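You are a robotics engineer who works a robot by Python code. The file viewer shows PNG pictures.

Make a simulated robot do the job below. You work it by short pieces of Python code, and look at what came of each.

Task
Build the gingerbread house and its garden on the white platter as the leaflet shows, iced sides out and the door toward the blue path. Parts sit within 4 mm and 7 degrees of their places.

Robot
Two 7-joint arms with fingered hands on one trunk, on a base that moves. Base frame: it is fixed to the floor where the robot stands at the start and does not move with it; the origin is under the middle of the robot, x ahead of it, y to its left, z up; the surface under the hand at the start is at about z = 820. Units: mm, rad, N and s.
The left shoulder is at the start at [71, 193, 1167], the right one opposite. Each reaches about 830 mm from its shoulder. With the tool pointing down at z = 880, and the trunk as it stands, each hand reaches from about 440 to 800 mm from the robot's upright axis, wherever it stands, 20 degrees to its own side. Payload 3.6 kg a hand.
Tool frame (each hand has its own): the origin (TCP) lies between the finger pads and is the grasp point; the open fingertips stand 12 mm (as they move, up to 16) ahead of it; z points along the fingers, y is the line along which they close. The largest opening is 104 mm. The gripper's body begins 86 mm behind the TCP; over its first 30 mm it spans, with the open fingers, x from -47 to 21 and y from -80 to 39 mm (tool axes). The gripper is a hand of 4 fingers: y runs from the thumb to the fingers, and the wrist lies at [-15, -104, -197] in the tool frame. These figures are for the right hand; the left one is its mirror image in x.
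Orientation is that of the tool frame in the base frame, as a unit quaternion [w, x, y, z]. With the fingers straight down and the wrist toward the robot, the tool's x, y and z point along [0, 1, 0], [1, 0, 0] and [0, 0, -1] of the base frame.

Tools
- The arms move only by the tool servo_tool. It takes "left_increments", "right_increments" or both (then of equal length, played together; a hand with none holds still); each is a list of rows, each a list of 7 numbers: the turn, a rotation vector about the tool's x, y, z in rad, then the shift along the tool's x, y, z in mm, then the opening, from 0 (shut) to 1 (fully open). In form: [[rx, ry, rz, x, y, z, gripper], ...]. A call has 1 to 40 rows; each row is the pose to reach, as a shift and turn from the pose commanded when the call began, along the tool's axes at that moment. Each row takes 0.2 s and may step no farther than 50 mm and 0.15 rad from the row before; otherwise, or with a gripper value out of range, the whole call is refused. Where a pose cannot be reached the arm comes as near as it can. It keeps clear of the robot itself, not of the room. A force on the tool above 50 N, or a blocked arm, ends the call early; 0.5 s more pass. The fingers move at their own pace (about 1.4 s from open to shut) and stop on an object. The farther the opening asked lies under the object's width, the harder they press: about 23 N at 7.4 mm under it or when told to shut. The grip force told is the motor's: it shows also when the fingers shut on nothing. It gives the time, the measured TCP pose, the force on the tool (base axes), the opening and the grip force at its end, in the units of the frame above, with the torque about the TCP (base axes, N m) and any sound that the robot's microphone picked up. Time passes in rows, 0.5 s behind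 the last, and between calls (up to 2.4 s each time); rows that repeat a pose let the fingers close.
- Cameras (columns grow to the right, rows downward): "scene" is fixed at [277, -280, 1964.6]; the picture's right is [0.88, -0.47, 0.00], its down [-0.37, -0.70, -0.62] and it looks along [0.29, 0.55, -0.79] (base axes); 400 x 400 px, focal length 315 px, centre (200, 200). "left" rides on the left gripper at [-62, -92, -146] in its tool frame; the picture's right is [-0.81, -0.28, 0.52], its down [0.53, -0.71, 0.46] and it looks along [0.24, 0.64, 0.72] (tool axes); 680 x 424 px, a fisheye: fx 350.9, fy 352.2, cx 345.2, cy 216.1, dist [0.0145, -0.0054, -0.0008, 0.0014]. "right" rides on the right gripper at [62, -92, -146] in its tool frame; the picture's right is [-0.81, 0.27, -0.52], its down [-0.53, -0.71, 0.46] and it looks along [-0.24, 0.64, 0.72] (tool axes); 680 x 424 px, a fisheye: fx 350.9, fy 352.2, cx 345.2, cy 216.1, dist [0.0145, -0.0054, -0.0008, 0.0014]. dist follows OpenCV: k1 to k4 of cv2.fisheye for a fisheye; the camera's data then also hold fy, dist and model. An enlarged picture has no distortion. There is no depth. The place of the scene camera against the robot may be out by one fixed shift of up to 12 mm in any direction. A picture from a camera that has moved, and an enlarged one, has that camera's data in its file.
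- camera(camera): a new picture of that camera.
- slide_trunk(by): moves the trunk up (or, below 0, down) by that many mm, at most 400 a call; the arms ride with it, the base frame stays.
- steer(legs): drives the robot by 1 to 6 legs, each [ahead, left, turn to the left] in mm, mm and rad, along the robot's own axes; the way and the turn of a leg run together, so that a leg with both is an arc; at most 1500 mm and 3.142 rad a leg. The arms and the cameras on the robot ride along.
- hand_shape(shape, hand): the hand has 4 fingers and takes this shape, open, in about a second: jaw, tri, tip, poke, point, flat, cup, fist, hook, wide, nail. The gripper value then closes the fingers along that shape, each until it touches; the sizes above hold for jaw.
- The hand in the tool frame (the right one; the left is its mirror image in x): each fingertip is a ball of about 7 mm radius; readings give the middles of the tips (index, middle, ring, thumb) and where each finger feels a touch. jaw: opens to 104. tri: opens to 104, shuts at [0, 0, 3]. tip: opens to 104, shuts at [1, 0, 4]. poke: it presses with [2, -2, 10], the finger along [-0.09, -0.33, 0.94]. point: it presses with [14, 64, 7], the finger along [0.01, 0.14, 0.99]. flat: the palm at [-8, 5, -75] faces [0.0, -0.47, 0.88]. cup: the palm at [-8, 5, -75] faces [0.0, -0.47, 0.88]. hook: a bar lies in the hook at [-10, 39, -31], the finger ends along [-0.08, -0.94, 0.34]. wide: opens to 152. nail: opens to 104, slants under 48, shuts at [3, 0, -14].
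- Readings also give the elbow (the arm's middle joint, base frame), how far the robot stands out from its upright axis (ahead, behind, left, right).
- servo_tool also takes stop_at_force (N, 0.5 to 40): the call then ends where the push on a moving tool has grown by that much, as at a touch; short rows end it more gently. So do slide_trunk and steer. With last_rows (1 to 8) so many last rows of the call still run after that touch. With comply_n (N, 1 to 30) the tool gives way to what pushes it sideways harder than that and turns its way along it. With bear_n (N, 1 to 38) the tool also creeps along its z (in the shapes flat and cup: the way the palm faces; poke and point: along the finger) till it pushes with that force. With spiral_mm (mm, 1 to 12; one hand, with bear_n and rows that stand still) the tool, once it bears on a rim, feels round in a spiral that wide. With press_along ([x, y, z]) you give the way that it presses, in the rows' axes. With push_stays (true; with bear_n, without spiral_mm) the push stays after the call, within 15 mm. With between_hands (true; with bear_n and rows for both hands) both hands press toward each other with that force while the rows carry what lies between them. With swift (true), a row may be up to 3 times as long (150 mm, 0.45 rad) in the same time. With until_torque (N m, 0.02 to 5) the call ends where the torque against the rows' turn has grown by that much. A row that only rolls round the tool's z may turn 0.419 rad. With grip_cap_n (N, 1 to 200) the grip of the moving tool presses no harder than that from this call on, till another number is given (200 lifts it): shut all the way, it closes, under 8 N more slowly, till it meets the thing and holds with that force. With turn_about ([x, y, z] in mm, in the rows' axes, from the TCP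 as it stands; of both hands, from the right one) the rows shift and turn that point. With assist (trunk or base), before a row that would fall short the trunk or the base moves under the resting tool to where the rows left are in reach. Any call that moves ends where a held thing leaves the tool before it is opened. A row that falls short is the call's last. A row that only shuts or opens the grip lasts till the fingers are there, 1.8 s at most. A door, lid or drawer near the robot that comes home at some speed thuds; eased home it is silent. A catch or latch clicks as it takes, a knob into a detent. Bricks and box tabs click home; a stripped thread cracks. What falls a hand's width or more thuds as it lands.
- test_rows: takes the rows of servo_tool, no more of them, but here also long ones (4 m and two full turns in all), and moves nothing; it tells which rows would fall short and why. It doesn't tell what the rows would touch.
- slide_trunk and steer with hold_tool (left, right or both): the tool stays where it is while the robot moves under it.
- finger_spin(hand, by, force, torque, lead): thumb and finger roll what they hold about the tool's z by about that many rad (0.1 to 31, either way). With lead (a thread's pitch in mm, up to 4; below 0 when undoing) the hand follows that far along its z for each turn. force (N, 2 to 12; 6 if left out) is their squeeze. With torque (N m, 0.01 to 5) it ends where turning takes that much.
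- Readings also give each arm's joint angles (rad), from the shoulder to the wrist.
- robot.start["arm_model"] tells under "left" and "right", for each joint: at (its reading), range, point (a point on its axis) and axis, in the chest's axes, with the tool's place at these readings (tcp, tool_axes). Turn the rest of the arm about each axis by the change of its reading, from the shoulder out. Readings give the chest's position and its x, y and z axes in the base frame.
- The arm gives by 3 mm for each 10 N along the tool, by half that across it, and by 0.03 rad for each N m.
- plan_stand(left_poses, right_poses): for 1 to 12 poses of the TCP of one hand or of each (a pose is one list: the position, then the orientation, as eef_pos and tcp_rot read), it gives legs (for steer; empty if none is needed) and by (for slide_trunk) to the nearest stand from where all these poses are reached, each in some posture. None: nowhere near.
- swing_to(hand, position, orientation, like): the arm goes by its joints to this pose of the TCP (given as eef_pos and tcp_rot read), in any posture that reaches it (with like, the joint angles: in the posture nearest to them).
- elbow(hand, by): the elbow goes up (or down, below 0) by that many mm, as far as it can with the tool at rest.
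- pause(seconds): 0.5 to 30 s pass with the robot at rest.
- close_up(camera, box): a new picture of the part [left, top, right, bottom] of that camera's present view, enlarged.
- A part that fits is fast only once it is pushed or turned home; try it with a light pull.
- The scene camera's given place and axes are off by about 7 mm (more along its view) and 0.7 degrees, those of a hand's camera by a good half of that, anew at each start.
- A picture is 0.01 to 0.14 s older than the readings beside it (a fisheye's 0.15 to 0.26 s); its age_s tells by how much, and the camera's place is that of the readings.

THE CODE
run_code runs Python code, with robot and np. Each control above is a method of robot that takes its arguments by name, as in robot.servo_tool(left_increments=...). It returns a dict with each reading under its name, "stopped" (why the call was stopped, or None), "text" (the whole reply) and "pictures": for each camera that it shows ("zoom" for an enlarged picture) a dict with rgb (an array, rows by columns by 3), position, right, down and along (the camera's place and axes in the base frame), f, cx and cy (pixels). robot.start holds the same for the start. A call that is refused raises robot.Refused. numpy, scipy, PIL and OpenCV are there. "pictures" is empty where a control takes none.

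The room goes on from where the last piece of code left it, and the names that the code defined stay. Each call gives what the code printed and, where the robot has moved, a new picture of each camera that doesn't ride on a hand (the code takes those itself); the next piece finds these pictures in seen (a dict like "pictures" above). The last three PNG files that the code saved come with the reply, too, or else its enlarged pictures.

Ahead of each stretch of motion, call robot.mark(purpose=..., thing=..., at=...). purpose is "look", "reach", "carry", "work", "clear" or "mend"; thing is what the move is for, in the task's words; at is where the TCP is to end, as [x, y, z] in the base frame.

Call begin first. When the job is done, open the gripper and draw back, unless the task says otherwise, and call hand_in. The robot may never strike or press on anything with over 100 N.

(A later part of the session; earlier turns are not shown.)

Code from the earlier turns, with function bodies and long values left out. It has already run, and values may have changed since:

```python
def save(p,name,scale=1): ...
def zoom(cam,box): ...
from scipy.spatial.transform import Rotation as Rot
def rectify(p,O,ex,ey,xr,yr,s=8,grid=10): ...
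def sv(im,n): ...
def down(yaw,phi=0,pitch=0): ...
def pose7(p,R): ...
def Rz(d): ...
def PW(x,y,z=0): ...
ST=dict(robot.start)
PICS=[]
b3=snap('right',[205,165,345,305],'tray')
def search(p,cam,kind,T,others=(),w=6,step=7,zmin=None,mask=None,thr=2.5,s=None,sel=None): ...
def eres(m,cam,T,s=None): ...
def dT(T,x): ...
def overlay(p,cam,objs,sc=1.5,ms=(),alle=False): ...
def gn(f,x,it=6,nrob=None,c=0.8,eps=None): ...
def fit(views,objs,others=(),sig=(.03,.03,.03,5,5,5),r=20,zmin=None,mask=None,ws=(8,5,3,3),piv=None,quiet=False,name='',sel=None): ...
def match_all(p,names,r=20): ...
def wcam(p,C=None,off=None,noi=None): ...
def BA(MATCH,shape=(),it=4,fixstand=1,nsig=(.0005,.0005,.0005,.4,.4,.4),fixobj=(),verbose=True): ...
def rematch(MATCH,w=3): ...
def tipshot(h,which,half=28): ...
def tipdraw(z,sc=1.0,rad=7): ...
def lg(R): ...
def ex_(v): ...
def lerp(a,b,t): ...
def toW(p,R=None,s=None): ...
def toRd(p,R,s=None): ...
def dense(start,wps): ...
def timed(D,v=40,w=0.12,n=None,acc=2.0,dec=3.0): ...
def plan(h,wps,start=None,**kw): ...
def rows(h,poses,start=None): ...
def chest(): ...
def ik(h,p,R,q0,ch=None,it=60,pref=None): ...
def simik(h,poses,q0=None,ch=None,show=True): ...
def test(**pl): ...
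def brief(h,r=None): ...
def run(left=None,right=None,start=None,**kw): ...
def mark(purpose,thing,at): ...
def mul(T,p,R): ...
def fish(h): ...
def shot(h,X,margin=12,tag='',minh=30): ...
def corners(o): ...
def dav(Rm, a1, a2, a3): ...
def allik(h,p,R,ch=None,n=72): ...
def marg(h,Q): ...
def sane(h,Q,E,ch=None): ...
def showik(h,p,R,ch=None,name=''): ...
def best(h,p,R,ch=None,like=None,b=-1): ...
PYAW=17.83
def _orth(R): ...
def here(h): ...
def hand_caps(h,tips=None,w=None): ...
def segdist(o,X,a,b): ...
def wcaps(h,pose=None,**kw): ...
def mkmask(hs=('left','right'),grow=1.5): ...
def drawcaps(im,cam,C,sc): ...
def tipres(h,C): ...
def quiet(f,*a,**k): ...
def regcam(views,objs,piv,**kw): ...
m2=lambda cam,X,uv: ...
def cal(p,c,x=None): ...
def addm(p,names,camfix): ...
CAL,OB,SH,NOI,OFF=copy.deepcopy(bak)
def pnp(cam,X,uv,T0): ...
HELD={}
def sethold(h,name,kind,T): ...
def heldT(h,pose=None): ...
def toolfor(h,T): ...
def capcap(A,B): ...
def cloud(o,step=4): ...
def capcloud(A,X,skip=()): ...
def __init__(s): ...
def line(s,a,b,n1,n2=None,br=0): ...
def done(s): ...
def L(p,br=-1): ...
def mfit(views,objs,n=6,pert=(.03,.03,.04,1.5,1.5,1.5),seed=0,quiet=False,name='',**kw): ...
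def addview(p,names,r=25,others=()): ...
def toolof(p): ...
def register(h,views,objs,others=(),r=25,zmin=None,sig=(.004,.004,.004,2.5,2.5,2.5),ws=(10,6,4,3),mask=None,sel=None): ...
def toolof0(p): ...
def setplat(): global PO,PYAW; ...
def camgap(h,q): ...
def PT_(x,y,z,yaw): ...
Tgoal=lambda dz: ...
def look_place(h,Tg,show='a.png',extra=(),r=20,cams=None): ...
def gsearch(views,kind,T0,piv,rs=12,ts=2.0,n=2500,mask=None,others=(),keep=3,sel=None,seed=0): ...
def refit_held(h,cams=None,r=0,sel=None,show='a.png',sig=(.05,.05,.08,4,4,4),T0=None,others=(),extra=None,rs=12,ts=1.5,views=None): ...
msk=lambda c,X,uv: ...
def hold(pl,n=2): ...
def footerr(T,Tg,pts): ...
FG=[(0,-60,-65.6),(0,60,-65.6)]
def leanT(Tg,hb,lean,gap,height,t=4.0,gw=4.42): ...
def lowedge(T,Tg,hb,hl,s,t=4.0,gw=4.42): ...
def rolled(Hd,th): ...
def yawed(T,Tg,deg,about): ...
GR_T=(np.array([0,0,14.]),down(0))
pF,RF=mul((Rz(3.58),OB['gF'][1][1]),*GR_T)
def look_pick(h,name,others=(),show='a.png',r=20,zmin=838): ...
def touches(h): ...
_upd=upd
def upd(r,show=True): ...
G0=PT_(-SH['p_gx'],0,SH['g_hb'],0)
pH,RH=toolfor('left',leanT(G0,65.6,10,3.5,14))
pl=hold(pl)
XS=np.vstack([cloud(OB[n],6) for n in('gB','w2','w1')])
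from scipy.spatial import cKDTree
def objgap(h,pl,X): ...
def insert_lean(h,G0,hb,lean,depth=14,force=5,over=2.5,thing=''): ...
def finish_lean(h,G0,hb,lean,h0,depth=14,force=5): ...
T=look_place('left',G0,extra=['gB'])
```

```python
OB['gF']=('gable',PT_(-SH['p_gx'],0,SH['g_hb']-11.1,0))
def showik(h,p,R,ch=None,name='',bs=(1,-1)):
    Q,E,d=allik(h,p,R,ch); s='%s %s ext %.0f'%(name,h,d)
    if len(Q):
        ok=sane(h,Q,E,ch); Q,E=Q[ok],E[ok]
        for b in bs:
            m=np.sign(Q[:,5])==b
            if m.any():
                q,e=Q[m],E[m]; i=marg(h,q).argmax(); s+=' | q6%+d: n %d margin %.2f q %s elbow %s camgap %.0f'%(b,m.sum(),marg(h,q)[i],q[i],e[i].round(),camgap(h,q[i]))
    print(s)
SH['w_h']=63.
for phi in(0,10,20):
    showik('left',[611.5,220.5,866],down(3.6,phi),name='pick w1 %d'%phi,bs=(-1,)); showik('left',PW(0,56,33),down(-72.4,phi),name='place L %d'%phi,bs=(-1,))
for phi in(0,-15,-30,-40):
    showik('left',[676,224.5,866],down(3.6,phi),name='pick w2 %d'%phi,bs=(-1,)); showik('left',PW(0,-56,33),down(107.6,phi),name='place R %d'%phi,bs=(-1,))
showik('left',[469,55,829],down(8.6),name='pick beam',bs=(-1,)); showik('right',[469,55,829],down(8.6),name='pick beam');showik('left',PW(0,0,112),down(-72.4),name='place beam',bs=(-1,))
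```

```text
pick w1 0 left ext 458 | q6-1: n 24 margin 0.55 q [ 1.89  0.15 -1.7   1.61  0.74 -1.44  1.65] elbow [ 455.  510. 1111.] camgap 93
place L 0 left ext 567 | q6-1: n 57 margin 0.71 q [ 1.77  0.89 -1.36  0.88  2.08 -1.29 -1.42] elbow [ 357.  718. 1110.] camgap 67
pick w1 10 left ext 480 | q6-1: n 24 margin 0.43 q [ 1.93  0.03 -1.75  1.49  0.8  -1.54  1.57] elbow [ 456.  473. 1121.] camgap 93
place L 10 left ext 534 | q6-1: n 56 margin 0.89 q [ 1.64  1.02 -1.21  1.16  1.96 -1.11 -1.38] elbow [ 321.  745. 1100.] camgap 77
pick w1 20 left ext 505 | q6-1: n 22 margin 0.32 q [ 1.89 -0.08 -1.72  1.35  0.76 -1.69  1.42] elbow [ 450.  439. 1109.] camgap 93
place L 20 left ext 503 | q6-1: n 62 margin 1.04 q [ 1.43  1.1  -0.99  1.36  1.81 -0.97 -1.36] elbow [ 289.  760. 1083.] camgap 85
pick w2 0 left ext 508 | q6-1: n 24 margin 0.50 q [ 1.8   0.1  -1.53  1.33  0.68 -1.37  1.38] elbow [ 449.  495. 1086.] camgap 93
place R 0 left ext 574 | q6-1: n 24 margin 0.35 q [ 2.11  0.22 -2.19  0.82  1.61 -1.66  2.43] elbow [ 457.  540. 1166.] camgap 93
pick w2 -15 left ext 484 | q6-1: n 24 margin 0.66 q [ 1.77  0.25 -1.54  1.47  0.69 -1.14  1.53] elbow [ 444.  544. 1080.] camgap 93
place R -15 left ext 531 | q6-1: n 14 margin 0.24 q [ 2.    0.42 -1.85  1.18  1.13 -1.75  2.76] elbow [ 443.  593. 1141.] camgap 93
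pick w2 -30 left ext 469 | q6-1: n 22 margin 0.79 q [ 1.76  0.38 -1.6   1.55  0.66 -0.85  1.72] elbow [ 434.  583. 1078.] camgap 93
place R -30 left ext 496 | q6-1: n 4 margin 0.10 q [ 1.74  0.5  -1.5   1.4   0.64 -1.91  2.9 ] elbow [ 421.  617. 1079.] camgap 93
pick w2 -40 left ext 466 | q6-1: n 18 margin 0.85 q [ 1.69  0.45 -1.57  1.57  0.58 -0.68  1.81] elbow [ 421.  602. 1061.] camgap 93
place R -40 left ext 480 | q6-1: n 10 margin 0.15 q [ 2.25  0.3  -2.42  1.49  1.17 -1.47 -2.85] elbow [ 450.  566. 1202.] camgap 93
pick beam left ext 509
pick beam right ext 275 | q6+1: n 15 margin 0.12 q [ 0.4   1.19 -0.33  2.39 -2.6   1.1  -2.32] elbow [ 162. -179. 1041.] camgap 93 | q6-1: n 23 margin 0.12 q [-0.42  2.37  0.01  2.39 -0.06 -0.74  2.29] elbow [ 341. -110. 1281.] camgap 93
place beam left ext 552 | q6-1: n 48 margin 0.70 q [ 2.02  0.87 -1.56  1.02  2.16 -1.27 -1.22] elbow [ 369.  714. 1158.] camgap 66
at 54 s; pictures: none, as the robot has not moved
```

```python
HELD.pop('left')
GR_W=(np.array([0,-5,-22.]),down(0,5))
pW,RW=mul((Rz(3.55),OB['w1'][1][1]),*GR_W)
p,R=here('left')
pl=[(p,R,0.27)]+plan('left',[(p+[0,0,75],R,0.3,15),(pW+[0,60,105],RW,0.3,50),(pW+[0,0,50],RW,0.3)],start=(p,R,0.27)); pl=hold(pl,1)
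q=simik('left',pl)
def handgap(h,pl,names,extra=None):
    X=np.vstack([cloud(OB[n],5) for n in names]+([extra] if extra is not None else [])); return [round(capcloud(wcaps(h,ps,w=max(8,104*ps[2])),X)[0]) for ps in pl]
print(handgap('left',pl,['gB','gF','w1','w2']),min(capcap(wcaps('left',ps,w=30),wcaps('right')) for ps in pl+[(pW,RW,0)]))
mark('reach','side wall',pW)
r=run(left=pl)
z=look_pick('left','w1',['w2']); print(here('left')[0]-pl[-1][0])
def check_scene(names,show='b.png',margin=6,zmin=840):
    zs=shot('scene',np.vstack([corners(OB[n]) for n in names]),margin=margin,minh=20)
    for n in names: fit([(zs,wcam(zs))],[OB[n]],others=[OB[m] for m in names if m!=n],zmin=zmin,r=0,ws=(5,3,3),sig=(.003,.02,.003,1,1,.5),name=n+' scene',mask=mkmask())
    sv(overlay(zs,wcam(zs),[OB[n] for n in names],2.3),show); return zs
zs=check_scene(['gB','gF'])
```

```text
left n 16 err 0.0 0.000 margin 0.32 step 0.13 elbow z>=1065 q [ 2.01  0.08 -1.68  1.58  0.87 -1.54  1.59] elbow [ 460.  490. 1147.] wrist [ 508.  207. 1112.] ext 464
[2, 7, 8, 24, 35, 52, 78, 111, 118, 92, 72, 56, 37, 25, 22, 22] (45.1, 17, 11)
t 58.2 rows 16 stopped: None left joints allow a turn about the tool's z of: [2.443, -0.873]
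left pos [611.34 214.87 911.56] F [0.0, -0.4, -0.2] T [-0.02, 0.01, 0.0] w 31.0 gf 0.1 q [ 1.72  0.08 -1.36  1.59  0.56 -1.74  1.36] elb [445.1, 486.4, 1066.9]
   off target [-0.48 -0.7  -2.26] [-0.08 -0.47  0.08]
register left n 148 inl 0.84 hand is off its reading by [0.64 0.67 0.71] [ 0.03  0.01 -0.  ]
[ 0.16 -0.03 -1.56]
fit gB scene n 111 of 111 med 0.20 inl 0.95 rot [-0.01 -0.24  0.01] t [ 0.16 -0.31 -0.06] sd [0.16 0.31 0.15] [0.27 0.46 0.45]
fit gF scene n 192 of 192 med 0.29 inl 0.94 rot [-0.02 -0.14  0.15] t [-0.13 -0.29 -0.05] sd [0.16 0.24 0.13] [0.2  0.44 0.46]
at 58 s; pictures: scene, a.png, b.png
```

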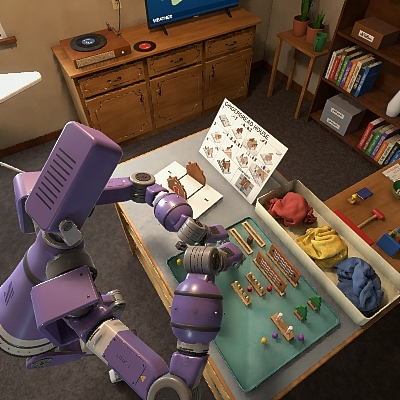

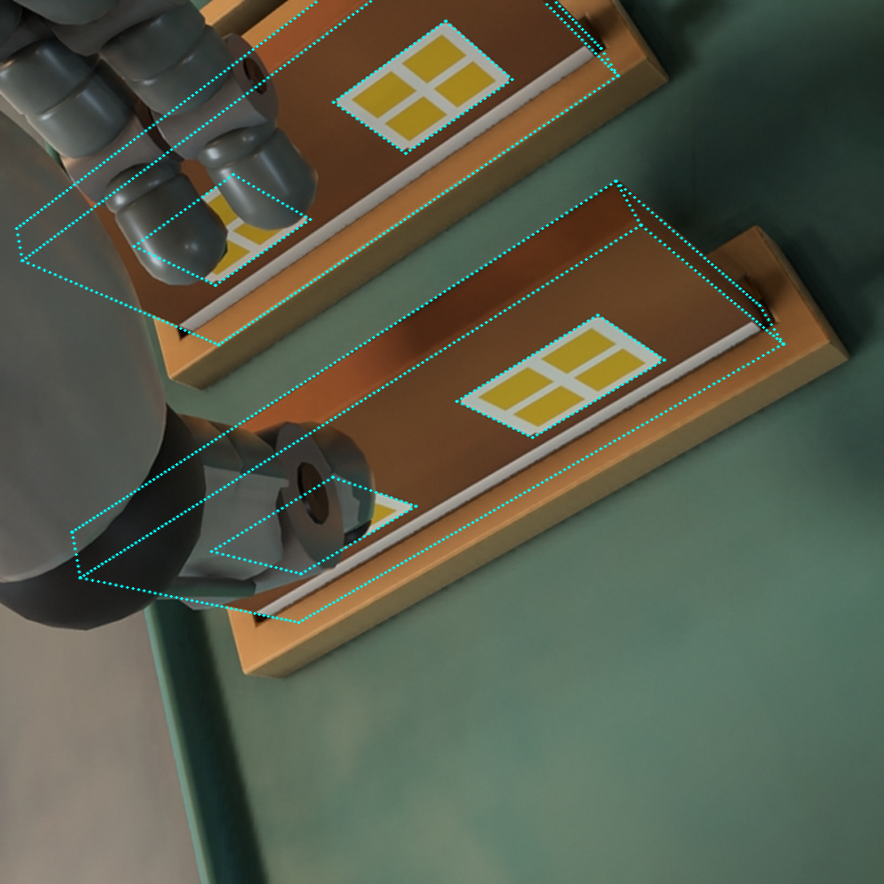

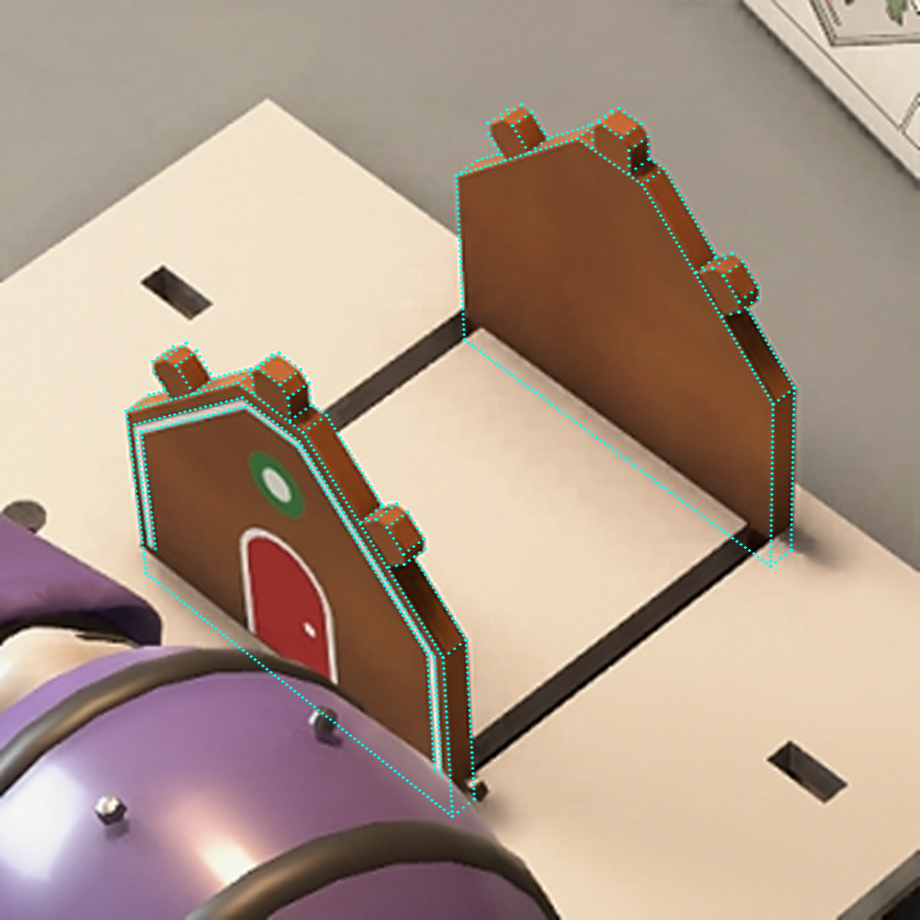

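```python
def grab(h,name,GR,p,R,cap=12,g=0.22,need=3,v=25):
    r=run(**{h:plan(h,[(p,R,g)],v=v)+[(p,R,0.0)]},grip_cap_n=cap); print(ST[h+'_fingertips'])
    assert touches(h)>=need,'not held'
    HELD[h]=(name,OB[name][0],(GR[1].T,-GR[1].T@GR[0]))
grab('left','w1',GR_W,pW,RW)
HB=63.; G0=PT_(0,SH['p_gy'],HB,-90)
pH,RH=toolfor('left',leanT(G0,HB,8,26,12))
pm,Rm_=toolfor('left',PT_(-30,-40,HB+140,-60))
pl=plan('left',[(pW+[0,0,16],RW,0)],start=(pW,RW,0),v=8,acc=1.5,dec=0.01)
pl+=plan('left',[(pW+[0,10,100],RW,0,60),(pm,Rm_,0,60),(pH+[0,12,115],RH,0,45),(pH,RH,0)],start=pl[-1],v=38,acc=1); pl=hold(pl)
q=simik('left',pl); print(objgap('left',pl,np.vstack([cloud(OB[n],5) for n in('gB','gF','w2')])),handgap('left',pl,['gB','gF']))
mark('carry','left side wall',pH)
r=run(left=pl,start={'left':(pW,RW)}); print(ST['left_fingertips'])
look_place.sel=lambda e:e[:,2].max()>-55
T=look_place('left',G0,extra=['gB','gF']); lowedge(T,G0,HB,55,1); print('true off target',here('left')[0]-pH)
z=PICS[-1]; sv(rectify(wcam(z),T[1]-T[0][:,0]*4,-T[0][:,1],T[0][:,2],(-65,65),(-72,8),s=8),'b.png')
```

```text
t 60.8 rows 6 stopped: None left_touch: [[-9.2, 4.0, 4.0], [9.2, 4.5, 4.2], -, [0.4, -4.2, 3.0]] | left joints allow a turn about the tool's z of: [2.269, -1.047]
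left pos [611.28 215.68 863.29] F [-0.6, -0.1, 0.5] T [0.0, 0.02, 0.0] w 2.1 gf 11.7 q [ 1.64  0.08 -1.41  1.54  0.49 -1.66  1.38] elb [433.7, 486.6, 1043.3]
   off target [-0.55  0.11 -0.54] [0.07 0.11 0.04]
[[-9.0, 9.0, 4.2], [8.7, 9.3, 3.7], [25.3, -6.7, -57.2], [-0.1, -9.8, 3.3]]
left n 25 err 0.0 0.000 margin 0.34 step 0.27 elbow z>=1052 q [ 1.68  0.98 -1.15  1.12  1.79 -1.32 -1.27] elbow [ 333.  735. 1108.] wrist [ 622.  738. 1101.] ext 540
[57, 57, 57, 57, 56, 60, 65, 70, 80, 93, 70, 58, 54, 49, 32, 21, 27, 41, 41, 26, 18, 13, 12, 12, 12] [267, 268, 268, 269, 269, 259, 234, 204, 176, 146, 118, 95, 80, 64, 57, 57, 61, 72, 66, 42, 32, 27, 26, 26, 26]
t 65.9 rows 25 stopped: None left_mean force: [0.01, 0.3, -0.49] | left_touch: [[-8.4, 4.2, 3.6], [7.8, 4.7, 4.3], -, [-0.1, -3.7, 2.9]] | right_mean force: [-0.37, -0.23, 0.01] | left joints allow a turn about the tool's z of: [0.698, -4.014]
left pos [646.4 667.7 890.6] F [-0.6, 0.1, -0.9] T [-0.03, 0.03, 0.01] w 1.3 gf 12.0 q [ 1.6   0.96 -0.98  1.11  1.69 -1.38 -1.26] elb [333.4, 732.2, 1089.6]
   off target [-1.15  1.11  0.02] [-0.02  0.02 -0.15]
[[-9.2, 8.8, 3.7], [7.1, 8.1, 4.0], [25.2, -5.6, -66.4], [-0.1, -9.8, 3.3]]
register left n 549 inl 0.99 hand is off its reading by [ 1.28  0.13 -1.4 ] [ 0.05  0.06 -0.03]
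fit held w1 n 158 of 161 med 0.28 inl 0.76 rot [-0.28 -0.09 -0.11] t [-0.22  0.28  0.56] sd [0.3  0.23 0.2 ] [0.27 0.29 0.68]
   in tool [  7.2    0.42 -23.28] turned in hand by [ 1.22  0.7  -0.08] world [653.74 665.8  912.71] [  0.66   9.26 -72.37]
ERR pos [-17.21   0.66  12.29] rot [ 0.66  9.26 -0.04]
low edge: gap to wall [27.91 27.73] along 1.39 height [11.85 13.09] lean 9.3
true off target [ 0.13  1.24 -1.38]
at 66 s; pictures: scene, a.png, b.png
```

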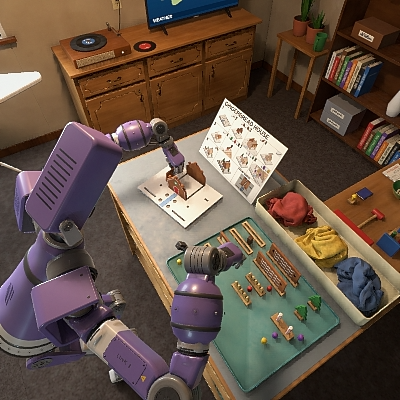

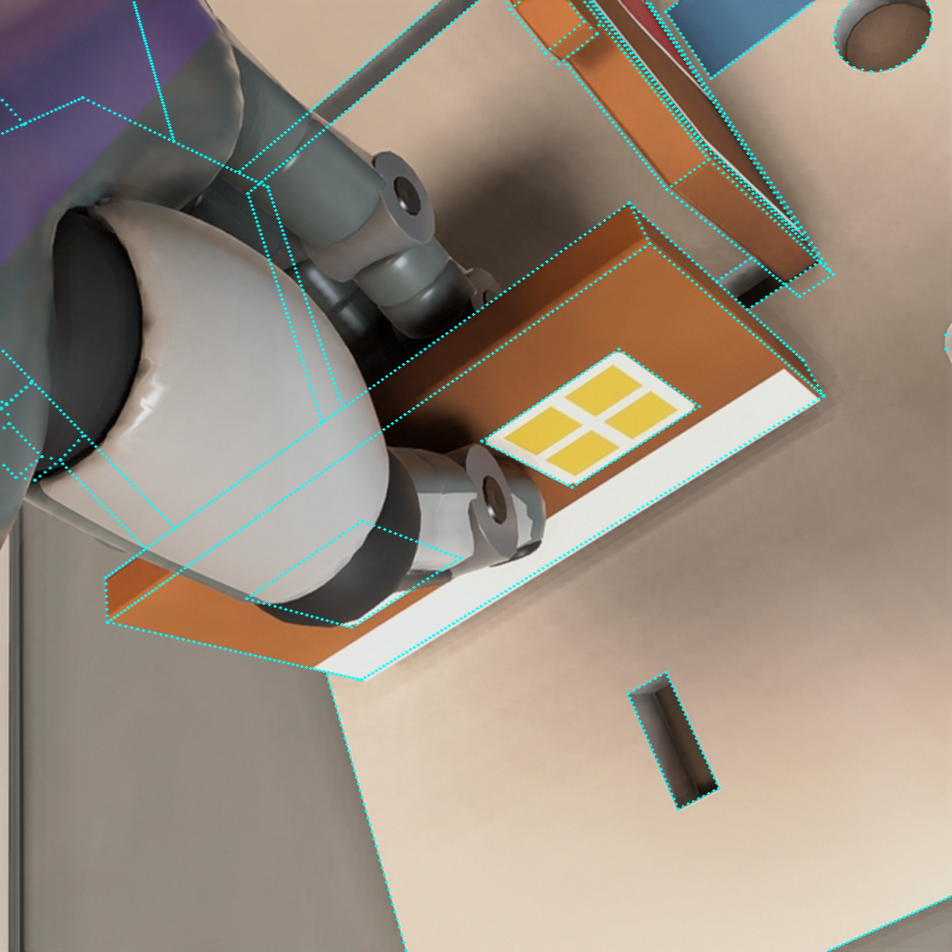

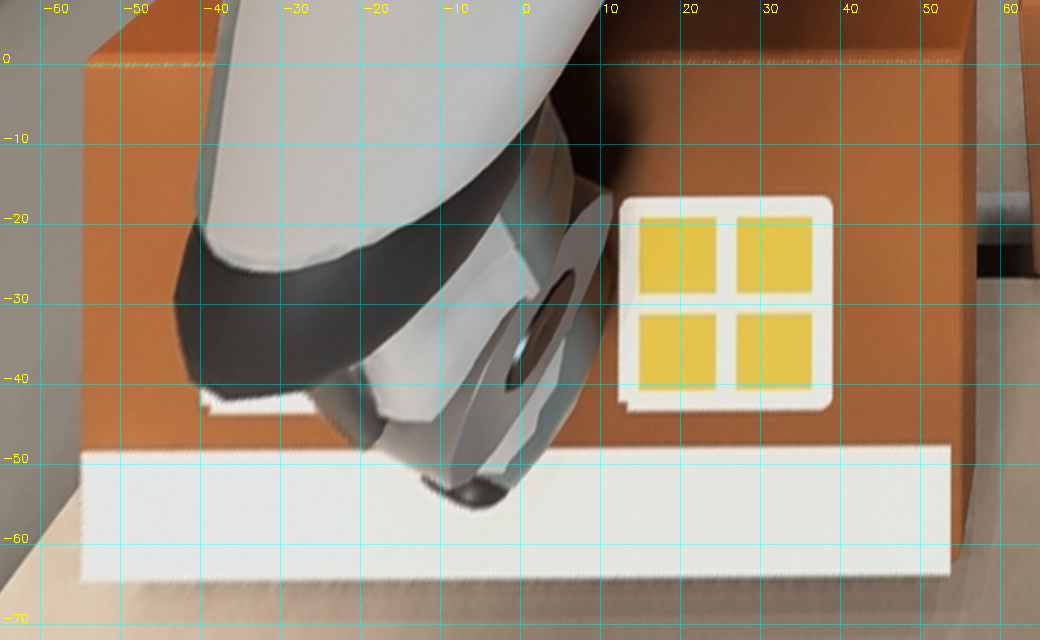

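```python
src=open('lib1.py').read()
src=src.replace("    return g.done()\ndef g_roof","    g.line([-t-0.2,-s['w_hl']+1,-s['w_s']],[-t-0.2,s['w_hl']-1,-s['w_s']],[-1,0,0],br=1)\n    for k in(-1,1): g.line([-t-0.2,k*s['w_hl'],-s['w_s']],[-t-0.2,k*s['w_hl'],-s['w_h']],[-1,0,0],br=k)\n    return g.done()\ndef g_roof")
open('lib1.py','w').write(src); SH['w_s']=48.; exec(src)
for q in(b3,PICS[0]):
    m=search(q,wcam(q),'wall',OB['w1'][1],w=6,sel=lambda e:abs(e[0,2]+48)<.01 and abs(e[1,2]+48)<.01)
    rr=[np.median(eres(m,wcam(q),OB['w1'][1],dict(SH,w_s=v))) for v in(47,49)]; print('strip',47+2*rr[0]/(rr[0]-rr[1]))
SH['w_s']=47+2*rr[0]/(rr[0]-rr[1]); mk=mkmask(); vs=[(z,wcam(z))]
for wh in(63,63.5,64,64.5,65,65.5):
    SH['w_h']=wh; ob=mfit(vs,[('wall',T)],n=4,pert=(.015,.015,.015,.7,.7,.7),mask=mk,r=0,ws=(8,5,3),quiet=True); print(wh,round(fit.score),round(fit.q,2),(ob[0][1][1]-G0[1])@G0[0],np.degrees(lg(G0[0].T@ob[0][1][0])))
```

```text
strip 47.53581022227557
strip 47.56883339171479
63 135 0.66 [-16.1    1.03  10.5 ] [ 0.54 10.34  0.16]
63.5 157 0.71 [-16.43   0.94  11.  ] [0.62 9.93 0.17]
64 187 0.79 [-16.91   0.81  11.58] [0.65 9.43 0.14]
64.5 182 0.83 [-17.2    0.75  12.04] [0.6  9.12 0.11]
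65 161 0.84 [-17.44   0.65  12.42] [0.64 8.83 0.11]
65.5 147 0.64 [-17.54   0.62  12.6 ] [0.77 8.55 0.17]
at 66 s; pictures: none, as the robot has not moved
```

```python
SH['w_h']=HB=64.2; G0=PT_(0,SH['p_gy'],HB,-90); look_place.sel=None
T=look_place('left',G0,extra=['gB','gF'],show=None); lowedge(T,G0,HB,55,1)
def insert_lean(h,G0,hb,lean,depth=13.5,force=5,over=2.0,thing='',pre=()):
    s=np.sign(lean); a=abs(lean); dip=8*np.sin(np.radians(a))
    W_=list(pre)+[leanT(G0,hb,lean,3.6,1.0),leanT(G0,hb,lean,2.4,-dip*.75),leanT(G0,hb,lean,-over,-dip-.2),leanT(G0,hb,s*a*.4,-over*.6,-3.2),leanT(G0,hb,s*1.0,0.1,-7),leanT(G0,hb,s*.01,0.4,-depth)]
    wps=[(*toolfor(h,T_),0,0.8) for T_ in W_]
    pl=plan(h,wps,v=4,w=0.035,acc=1,dec=1); mark('work',thing,wps[-1][0])
    return run(**{h:pl},stop_at_force=force)
r=insert_lean('left',G0,HB,9,thing='left side wall into its groove',pre=[leanT(G0,HB,9,22,8)],over=1.5)
look_place.sel=lambda e:e[:,2].max()>-52
FW=[(0,-55,-HB),(0,55,-HB)]
T=look_place('left',G0,extra=['gB','gF']); print(footerr(T,G0,FW))
```

```text
register left n 566 inl 0.99 hand is off its reading by [ 1.31  0.12 -1.41] [ 0.04  0.08 -0.03]
fit held w1 n 243 of 249 med 0.16 inl 0.81 rot [-0.06 -0.   -0.01] t [-0.03  0.07  0.09] sd [0.2  0.17 0.11] [0.2  0.26 0.52]
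   in tool [  7.27   0.65 -22.79] turned in hand by [ 0.06 -0.04 -0.17] world [653.92 665.67 912.2 ] [  0.63   9.31 -72.21]
ERR pos [-17.03   0.8   10.58] rot [0.61 9.31 0.13]
low edge: gap to wall [27.81 27.96] along 1.48 height [10.18 11.37] lean 9.3
t 69.3 rows 15 stopped: None left_touch: [[-8.8, 4.1, 4.0], [7.4, 4.3, 3.9], -, [0.0, -4.0, 3.5]] | left joints allow a turn about the tool's z of: [0.698, -4.014]
left pos [652.99 647.28 866.7 ] F [0.5, 0.2, 0.8] T [-0.01, 0.02, 0.0] w 1.3 gf 11.9 q [ 1.5   0.92 -0.9   1.04  1.81 -1.32 -1.36] elb [329.5, 727.8, 1073.2]
   off target [-0.02 -0.38  1.86] [0.06 0.04 0.16]
register left n 563 inl 0.98 hand is off its reading by [-0.02  0.82  0.44] [ 0.13 -0.03 -0.08]
fit held w1 n 165 of 181 med 0.13 inl 0.88 rot [ 0.01 -0.01  0.01] t [ 0.   -0.01 -0.02] sd [0.28 0.21 0.18] [0.3  0.44 0.64]
   in tool [  6.95   0.55 -23.06] turned in hand by [0.17 0.08 0.17] world [657.93 649.53 890.68] [  0.13   0.38 -72.46]
ERR pos [ -0.43  -0.27 -10.94] rot [ 0.13  0.38 -0.08]
[[ -0.93  -0.12 -11.07]
 [ -0.78  -0.12 -10.82]]
at 69 s; pictures: scene, a.png
```

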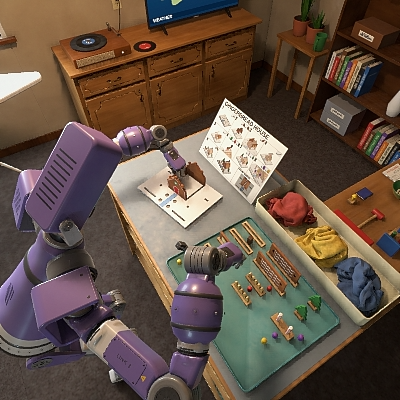

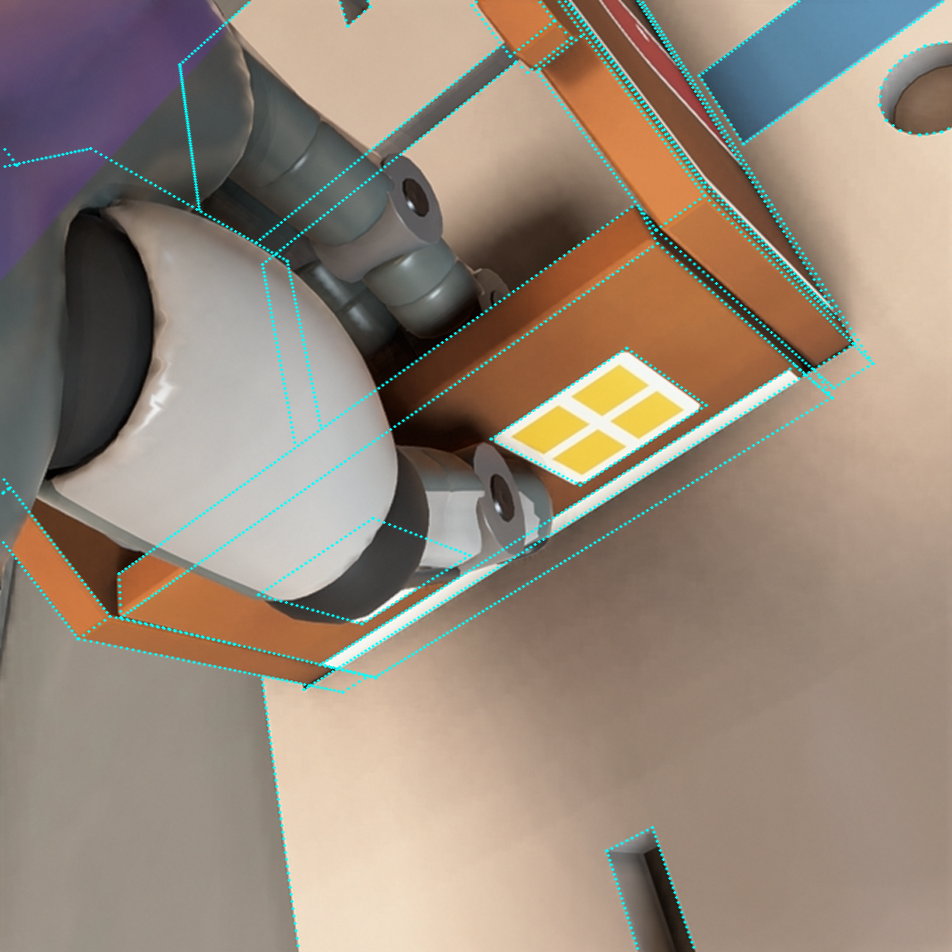

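```python
OB['w1']=('wall',PT_(0,SH['p_gy'],HB-11,-90)); HELD.pop('left')
GR_W2=(np.array([0,-6,-22.]),down(0,-8))
pW,RW=mul((Rz(3.55),OB['w2'][1][1]),*GR_W2)
p,R=here('left')
pl=[(p,R,0.25)]+plan('left',[(p+[0,0,125],R,0.3,25),(pW+[-10,90,140],down(-10,-5),0.3,60),(pW+[0,0,50],RW,0.3)],start=(p,R,0.25)); pl=hold(pl,1)
q=simik('left',pl); HOUSE=['gB','gF','w1']
print(handgap('left',pl,HOUSE+['w2']),min(capcap(wcaps('left',ps,w=30),wcaps('right')) for ps in pl+[(pW,RW,0)]))
HELD['left']=('w2','wall',(GR_W2[1].T,-GR_W2[1].T@GR_W2[0]))
G0=PT_(0,-SH['p_gy'],HB,90); pH,RH=toolfor('left',leanT(G0,HB,8,26,12)); pE,RE=toolfor('left',leanT(G0,HB,.01,.4,-12))
plc=plan('left',[(pW+[0,0,16],RW,0),(pW+[0,15,75],RW,0,50),(pH+[10,-50,45],RH,0,40),(pH,RH,0),(pE,RE,0)],start=(pW,RW,0))
simik('left',plc,q); print(handgap('left',plc,HOUSE)); test(left=pl[3::2]+plc)
mark('reach','second side wall',pW)
r=run(left=pl); z=look_pick('left','w2'); print(here('left')[0]-pl[-1][0])
```

```text
left n 20 err 0.0 0.000 margin 0.50 step 0.25 elbow z>=1071 q [ 1.8   0.18 -1.39  1.45  0.7  -1.38  1.38] elbow [ 450.  517. 1089.] wrist [ 570.  254. 1107.] ext 487
[5, 7, 12, 36, 50, 45, 40, 41, 62, 81, 108, 140, 123, 104, 83, 58, 37, 25, 22, 22] (58.9, 17, 1)
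left n 22 err 0.0 0.000 margin 0.24 step 0.10 elbow z>=1069 q [ 2.01  0.35 -1.88  1.    1.24 -1.74  2.59] elbow [ 449.  572. 1142.] wrist [ 689.  432. 1061.] ext 555
[255, 257, 248, 232, 215, 199, 184, 169, 155, 142, 128, 116, 104, 93, 82, 73, 64, 41, 18, 14, 13, 12]
left hand would fall short: row 27, 28, 29, 30, 31 (row 27: the arm is stretched; short by 12.0 mm and 2.339 rad; another posture of the arm reaches the last pose; with assist the robot looks for a place from which the rows are in reach)
t 74.7 rows 20 stopped: None left joints allow a turn about the tool's z of: [1.92, -1.222]
left pos [677.13 218.47 915.35] F [0.9, 0.7, 0.3] T [0.01, 0.02, 0.01] w 31.1 gf 0.1 q [ 1.73  0.16 -1.29  1.45  0.63 -1.42  1.31] elb [443.6, 514.8, 1070.6]
   off target [ 0.34 -0.09  1.34] [-0.2   0.05 -0.11]
register left n 123 inl 0.76 hand is off its reading by [1.4  0.53 1.75] [0.   0.   0.01]
[1.74 0.43 3.1 ]
at 75 s; pictures: scene, a.png
```

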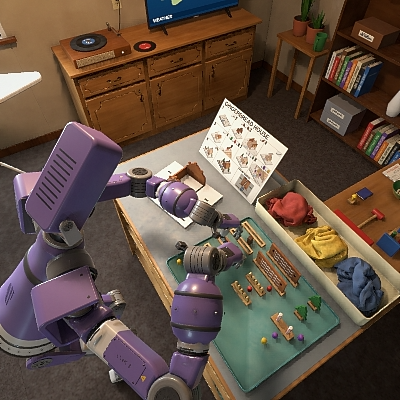

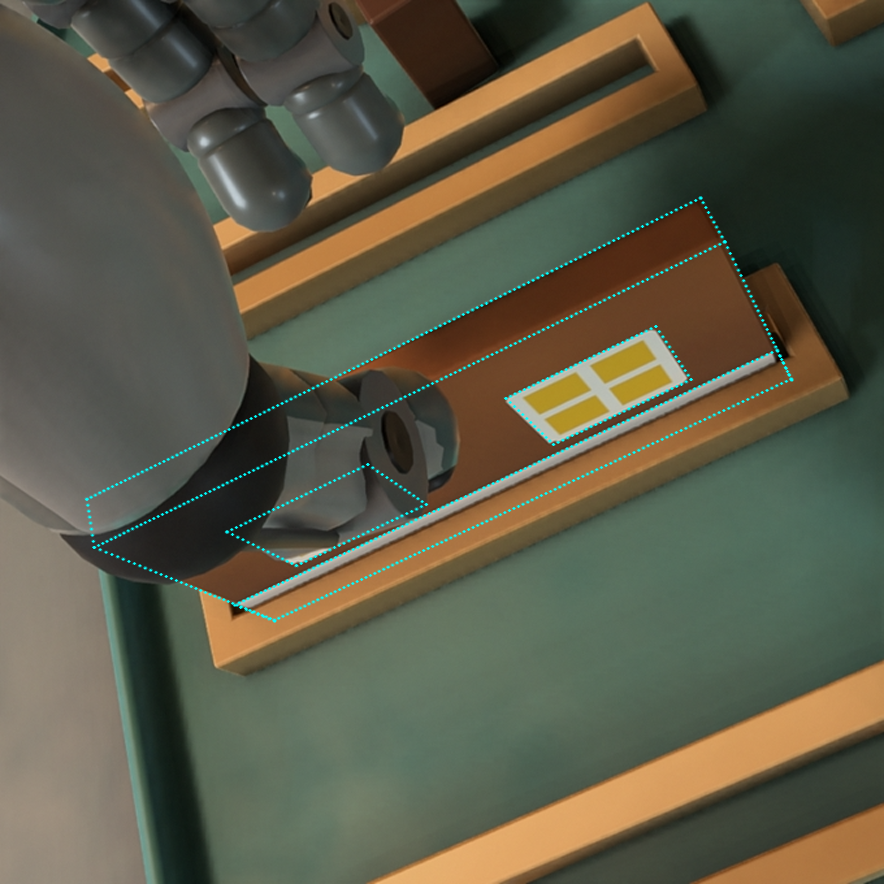

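```python
test(left=plc)
NOI[('left',ST['clock'])]*=0.4
print(here('left')[0]-pl[-1][0])
```

```text
every row is in reach
[0.9  0.12 2.04]
at 75 s; pictures: scene
```

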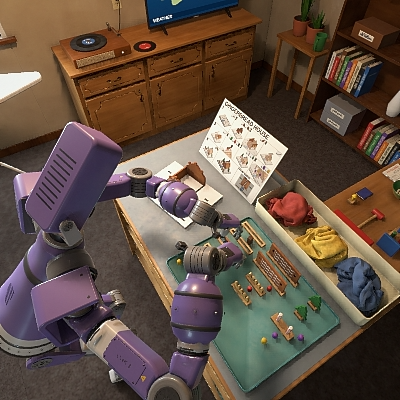

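```python
grab('left','w2',GR_W2,pW,RW)
pl=plan('left',[(pW+[0,0,16],RW,0)],start=(pW,RW,0),v=8,acc=1.5,dec=0.01)
pl+=plan('left',[(pW+[0,15,75],RW,0,50),(pH+[14,-45,35],RH,0,40),(pH,RH,0)],start=pl[-1],v=35,acc=1); pl=hold(pl)
print(objgap('left',pl,np.vstack([cloud(OB[n],5) for n in HOUSE])))
mark('carry','right side wall',pH)
r=run(left=pl,start={'left':(pW,RW)}); print(ST['left_fingertips'])
look_place.sel=None
T=look_place('left',G0,extra=HOUSE); lowedge(T,G0,HB,55,1); print('true off target',here('left')[0]-pH)
```

```text
t 77.4 rows 6 stopped: None left_touch: [[-8.3, 4.0, 3.5], [8.6, 3.9, 4.0], -, [0.1, -3.0, 3.3]] | left joints allow a turn about the tool's z of: [1.745, -1.222]
left pos [676.34 217.67 861.49] F [-0.4, 0.7, 0.6] T [0.0, 0.0, -0.01] w 5.0 gf 12.3 q [ 1.65  0.15 -1.35  1.4   0.56 -1.33  1.35] elb [435.9, 511.1, 1044.0]
   off target [-0.45 -0.9  -2.52] [0.12 0.   0.16]
[[-9.4, 8.5, 3.7], [9.3, 8.7, 5.1], [24.7, -6.2, -57.7], [-0.1, -9.9, 2.7]]
[243, 243, 243, 239, 224, 206, 192, 178, 166, 154, 143, 132, 122, 113, 104, 96, 87, 80, 72, 54, 31, 17, 12, 12, 12]
t 82.5 rows 25 stopped: None left_mean force: [0.39, 0.18, -0.11] | left_touch: [[-8.2, 4.3, 4.0], [8.9, 2.4, 3.8], -, [0.2, -4.0, 3.3]] | right_mean force: [-0.31, -0.28, -0.16] | left joints allow a turn about the tool's z of: [2.269, -0.698]
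left pos [702.8  523.89 889.84] F [0.6, 0.1, -0.9] T [-0.03, -0.01, -0.02] w 3.9 gf 12.3 q [ 1.73  0.38 -1.15  1.07  0.72 -1.98  2.43] elb [434.7, 580.3, 1079.7]
   off target [-1.16 -1.36 -1.92] [-0.04  0.1   0.26]
[[-7.9, 8.8, 4.7], [9.1, 8.6, 3.8], [24.6, -4.2, -66.4], [-0.1, -9.9, 2.7]]
register left n 314 inl 0.97 hand is off its reading by [ 1.9   0.13 -0.33] [ 0.08 -0.15 -0.1 ]
fit held w2 n 186 of 197 med 0.16 inl 0.93 rot [-0.  0.  0.] t [-0.  0. -0.] sd [0.25 0.22 0.13] [0.14 0.35 0.66]
   in tool [  4.39   1.47 -25.92] turned in hand by [ 2.79  0.66 -0.54] world [695.59 526.27 914.11] [  0.62  10.82 107.93]
ERR pos [-16.16   1.67  12.49] rot [ 0.59 10.82  0.25]
low edge: gap to wall [28.52 28.9 ] along 2.31 height [12.3  13.46] lean 10.8
true off target [ 0.74 -1.24 -2.26]
at 83 s; pictures: scene, a.png
```

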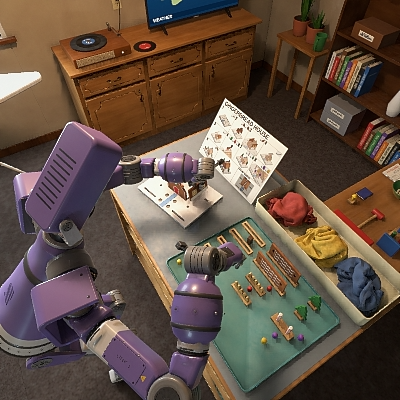

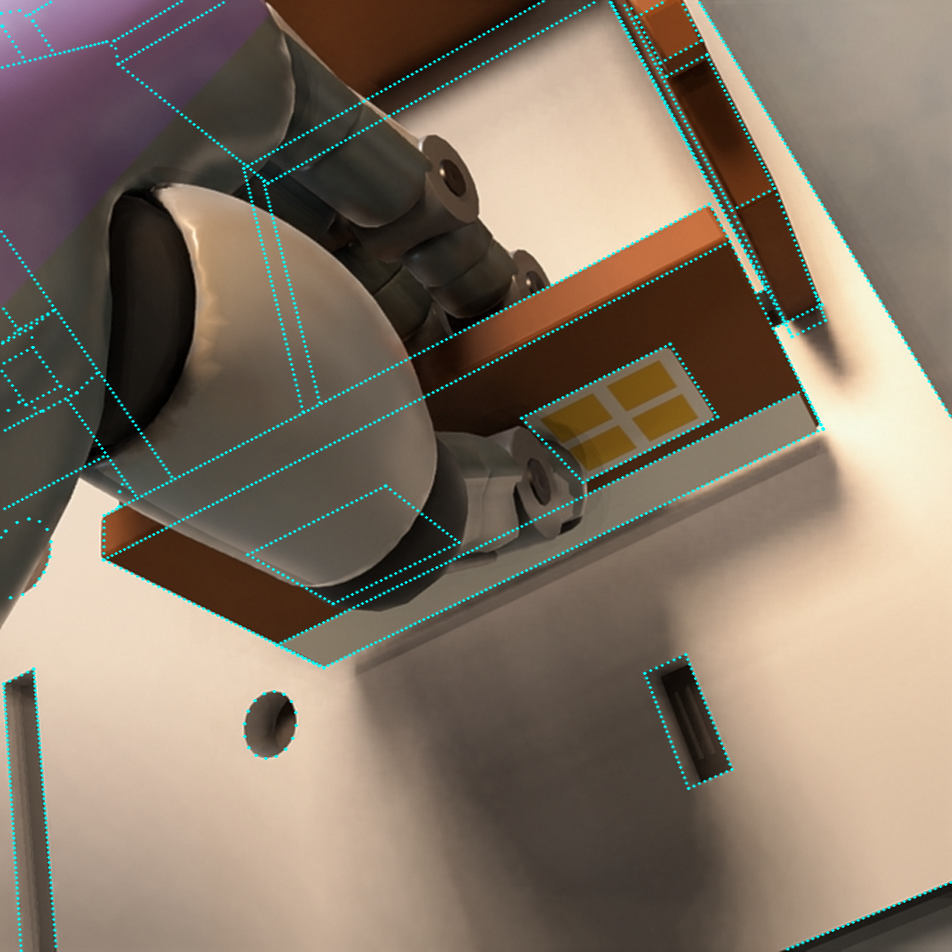

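```python
W_=[leanT(G0,HB,9,22,8),leanT(G0,HB,9,0,-1),leanT(G0,HB,.01,.4,-13)]
t_=test(left=plan('left',[(*toolfor('left',T_),0) for T_ in W_],v=5))
assert 'every row' in t_
r=insert_lean('left',G0,HB,9,thing='right side wall into its groove',pre=[leanT(G0,HB,9,22,8)],over=1.5)
look_place.sel=lambda e:e[:,2].max()>-52
T=look_place('left',G0,extra=HOUSE); print(footerr(T,G0,FW))
```

```text
every row is in reach
t 85.8 rows 15 stopped: None left_touch: [[-8.2, 2.6, 3.3], [9.2, 3.0, 2.6], -, [1.0, -4.2, 2.3]] | left joints allow a turn about the tool's z of: [2.443, -0.524]
left pos [697.52 544.97 864.89] F [1.1, 1.0, 0.7] T [0.0, 0.02, 0.02] w 3.1 gf 12.3 q [ 1.71  0.32 -1.24  0.97  0.61 -1.99  2.41] elb [435.8, 563.0, 1069.1]
   off target [-2.69  0.5   1.77] [-0.26 -0.26  0.1 ]
register left n 299 inl 0.81 hand is off its reading by [ 1.54 -0.08  1.82] [-0.03 -0.07 -0.11]
fit held w2 n 141 of 160 med 0.18 inl 0.80 rot [-0.01  0.02  0.01] t [ 0.    0.02 -0.02] sd [0.39 0.25 0.23] [0.18 0.6  0.77]
   in tool [  4.33   1.81 -25.65] turned in hand by [ 0.89  0.02 -0.08] world [690.97 543.13 891.44] [ -0.19   1.28 107.55]
ERR pos [  1.3    0.97 -10.18] rot [-0.19  1.28 -0.06]
[[ -0.19   0.75  -9.98]
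 [ -0.07   0.75 -10.35]]
at 86 s; pictures: scene, a.png
```

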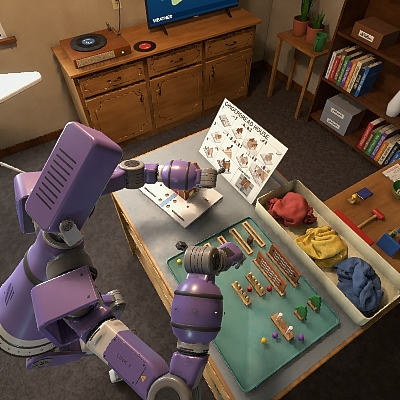

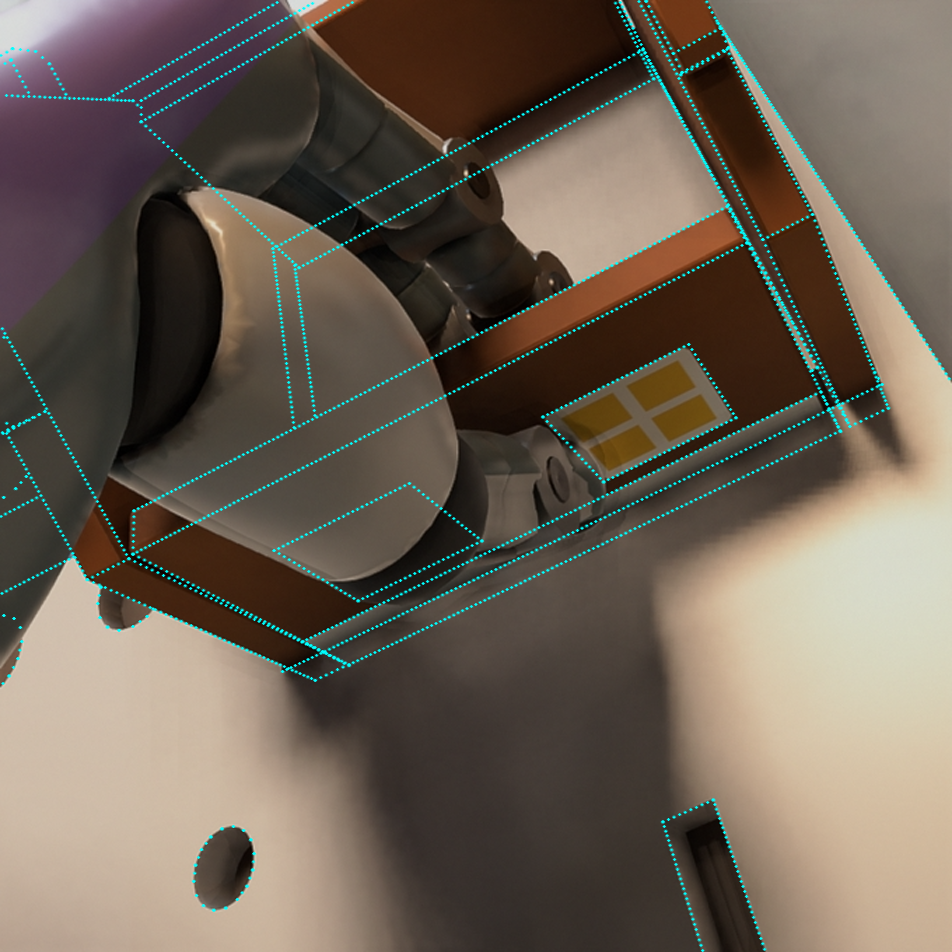

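```python
OB['w2']=('wall',PT_(0,-SH['p_gy'],HB-11,90)); HOUSE=['gB','gF','w1','w2']
# ridge beam from the start pictures
OB['beam']=('beam',(Rz(8.6),np.array([469,55,835.])))
zr=[p for p in PICS if p['tag']=='ridge'][0]
ob=mfit([(zr,wcam(zr))],[OB['beam']],r=30,sig=(1e-4,1e-4,.03,5,5,5),ws=(10,6,4,3),name='beam'); OB['beam']=ob[0]; print(OB['beam'][1][1],Rot.from_matrix(OB['beam'][1][0]).as_euler('xyz',degrees=True))
PITCH=np.arcsin(0.4733)
def chat(x,y,th,dx=51,dz=1176,pitch=PITCH): return (np.array([x,y,0])+Rz(th)@np.array([dx,1,dz]),Rz(th)@ex_([0,pitch,0]))
ZC=65.6-11.1+SH['g_rise']   # height of the gables' flat tops over the platter
def roofT(side,lift=0,ds=0):
    """side -1: right slope, +1: left slope"""
    R=Rz(PYAW-90*side)@ex_([0,np.radians(45),0]); C=PW(0,side*SH['g_tw'],ZC); s0=SH['tab_s']-SH['r_hz']
    return (R,C+R@np.array([-SH['r_t']-lift,0,-s0-ds]))
def endgrasp(k,psi=85,depth=5.5,dn=22):   # k=+1: left end, -1: right end
    R=down(0,-k*psi); return (np.array([0,k*(SH['r_hl']-depth),-dn])-R[:,2]*3.5,R)
POS={'beam pick':(OB['beam'][1][1]+[0,0,-5],down(8.6)),'beam place':(PW(0,0,112),down(-72.4)),'beam hover':(PW(0,0,150),down(-72.4)),
 'r1 pick':mul(OB['r1'][1],*endgrasp(1)),'r2 pick':mul(OB['r2'][1],*endgrasp(1)),'R place':mul(roofT(-1),*endgrasp(1)),'r2 top':(OB['r2'][1][1]+[0,20,-20],down(3.6))}
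print(POS['R place'][0],POS['R place'][1])
for x,y,th in[(77,298,0),(77,230,0),(77,150,0),(77,230,-15),(77,300,-20),(77,150,-15),(77,75,0),(40,150,0)]:
    print((x,y,th),{k:'%.2f/%.0f'%best('left',*v,ch=chat(x,y,th))[1:] for k,v in POS.items()})
for ks in[('beam pick','beam place','beam hover'),('beam pick',),('r1 pick','R place'),('beam place','r1 pick','R place'),('beam place','r1 pick','R place','r2 top','beam pick')]:
    print(ks,robot.plan_stand(left_poses=[pose7(*POS[k]) for k in ks])['text'].replace('\n',' '))
```

```text
fit beam n 379 of 379 med 0.29 inl 0.95 rot [ 0. -0.  0.] t [ 0.  0. -0.] sd [0.01 0.01 0.06] [0.2  0.13 0.51]
[470.59  54.64 834.01] [-0.71 -0.04  7.97]
[612.34 542.74 925.28] [[ 0.13 -0.21  0.97]
 [-0.7   0.67  0.24]
 [-0.7  -0.71 -0.06]]
(77, 298, 0) {'beam pick': '-1.00/509', 'beam place': '0.70/553', 'beam hover': '0.65/553', 'r1 pick': '0.41/588', 'r2 pick': '-1.00/642', 'R place': '0.22/352', 'r2 top': '-1.00/705'}
(77, 230, 0) {'beam pick': '0.21/452', 'beam place': '0.59/582', 'beam hover': '0.55/582', 'r1 pick': '0.62/571', 'r2 pick': '-1.00/627', 'R place': '0.30/343', 'r2 top': '-1.00/668'}
(77, 150, 0) {'beam pick': '0.37/390', 'beam place': '-1.00/624', 'beam hover': '-1.00/624', 'r1 pick': '0.73/561', 'r2 pick': '-1.00/619', 'R place': '0.41/350', 'r2 top': '-1.00/630'}
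(77, 230, -15) {'beam pick': '0.37/410', 'beam place': '0.61/554', 'beam hover': '0.57/554', 'r1 pick': '1.00/526', 'r2 pick': '0.69/581', 'R place': '0.23/302', 'r2 top': '-1.00/615'}
(77, 300, -20) {'beam pick': '0.31/456', 'beam place': '0.72/511', 'beam hover': '0.67/511', 'r1 pick': '0.97/527', 'r2 pick': '0.71/580', 'R place': '0.19/293', 'r2 top': '-1.00/636'}
(77, 150, -15) {'beam pick': '0.40/346', 'beam place': '0.32/601', 'beam hover': '0.32/601', 'r1 pick': '0.90/520', 'r2 pick': '0.75/576', 'R place': '0.28/316', 'r2 top': '0.61/577'}
(77, 75, 0) {'beam pick': '0.36/338', 'beam place': '-1.00/670', 'beam hover': '-1.00/670', 'r1 pick': '0.65/562', 'r2 pick': '-1.00/620', 'R place': '0.51/372', 'r2 top': '-1.00/603'}
(40, 150, 0) {'beam pick': '0.42/412', 'beam place': '-1.00/655', 'beam hover': '-1.00/655', 'r1 pick': '0.51/594', 'r2 pick': '-1.00/652', 'R place': '0.53/382', 'r2 top': '-1.00/664'}
('beam pick', 'beam place', 'beam hover') legs: [[0.0, 75.0, 0.0], [0.0, 0.0, -0.524]] by: 0.0
('beam pick',) legs: [[0.0, -75.0, 0.0]] by: 0.0
('r1 pick', 'R place') legs: [] by: -200.0
('beam place', 'r1 pick', 'R place') legs: [[0.0, 75.0, 0.0], [0.0, 0.0, -0.262]] by: -200.0
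('beam place', 'r1 pick', 'R place', 'r2 top', 'beam pick') legs: [[0.0, 0.0, -1.047]] by: 0.0
at 86 s; pictures: scene
```

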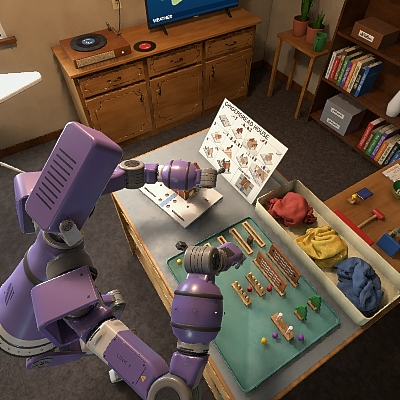

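```python
z=zoom('scene',[20,220,220,400]); save(z,'a.png',2.4)
print(robot.plan_stand(right_poses=[pose7([960,100,900],down(0))])['text'],robot.plan_stand(left_poses=[pose7([930,560,900],down(0))])['text'])
```

```text
legs: [[75.0, -300.0, 0.0], [0.0, 0.0, 1.047]]
by: -100.0 legs: [[0.0, 225.0, 0.0], [0.0, 0.0, -1.047]]
by: -100.0
at 86 s; pictures: scene, a.png
```

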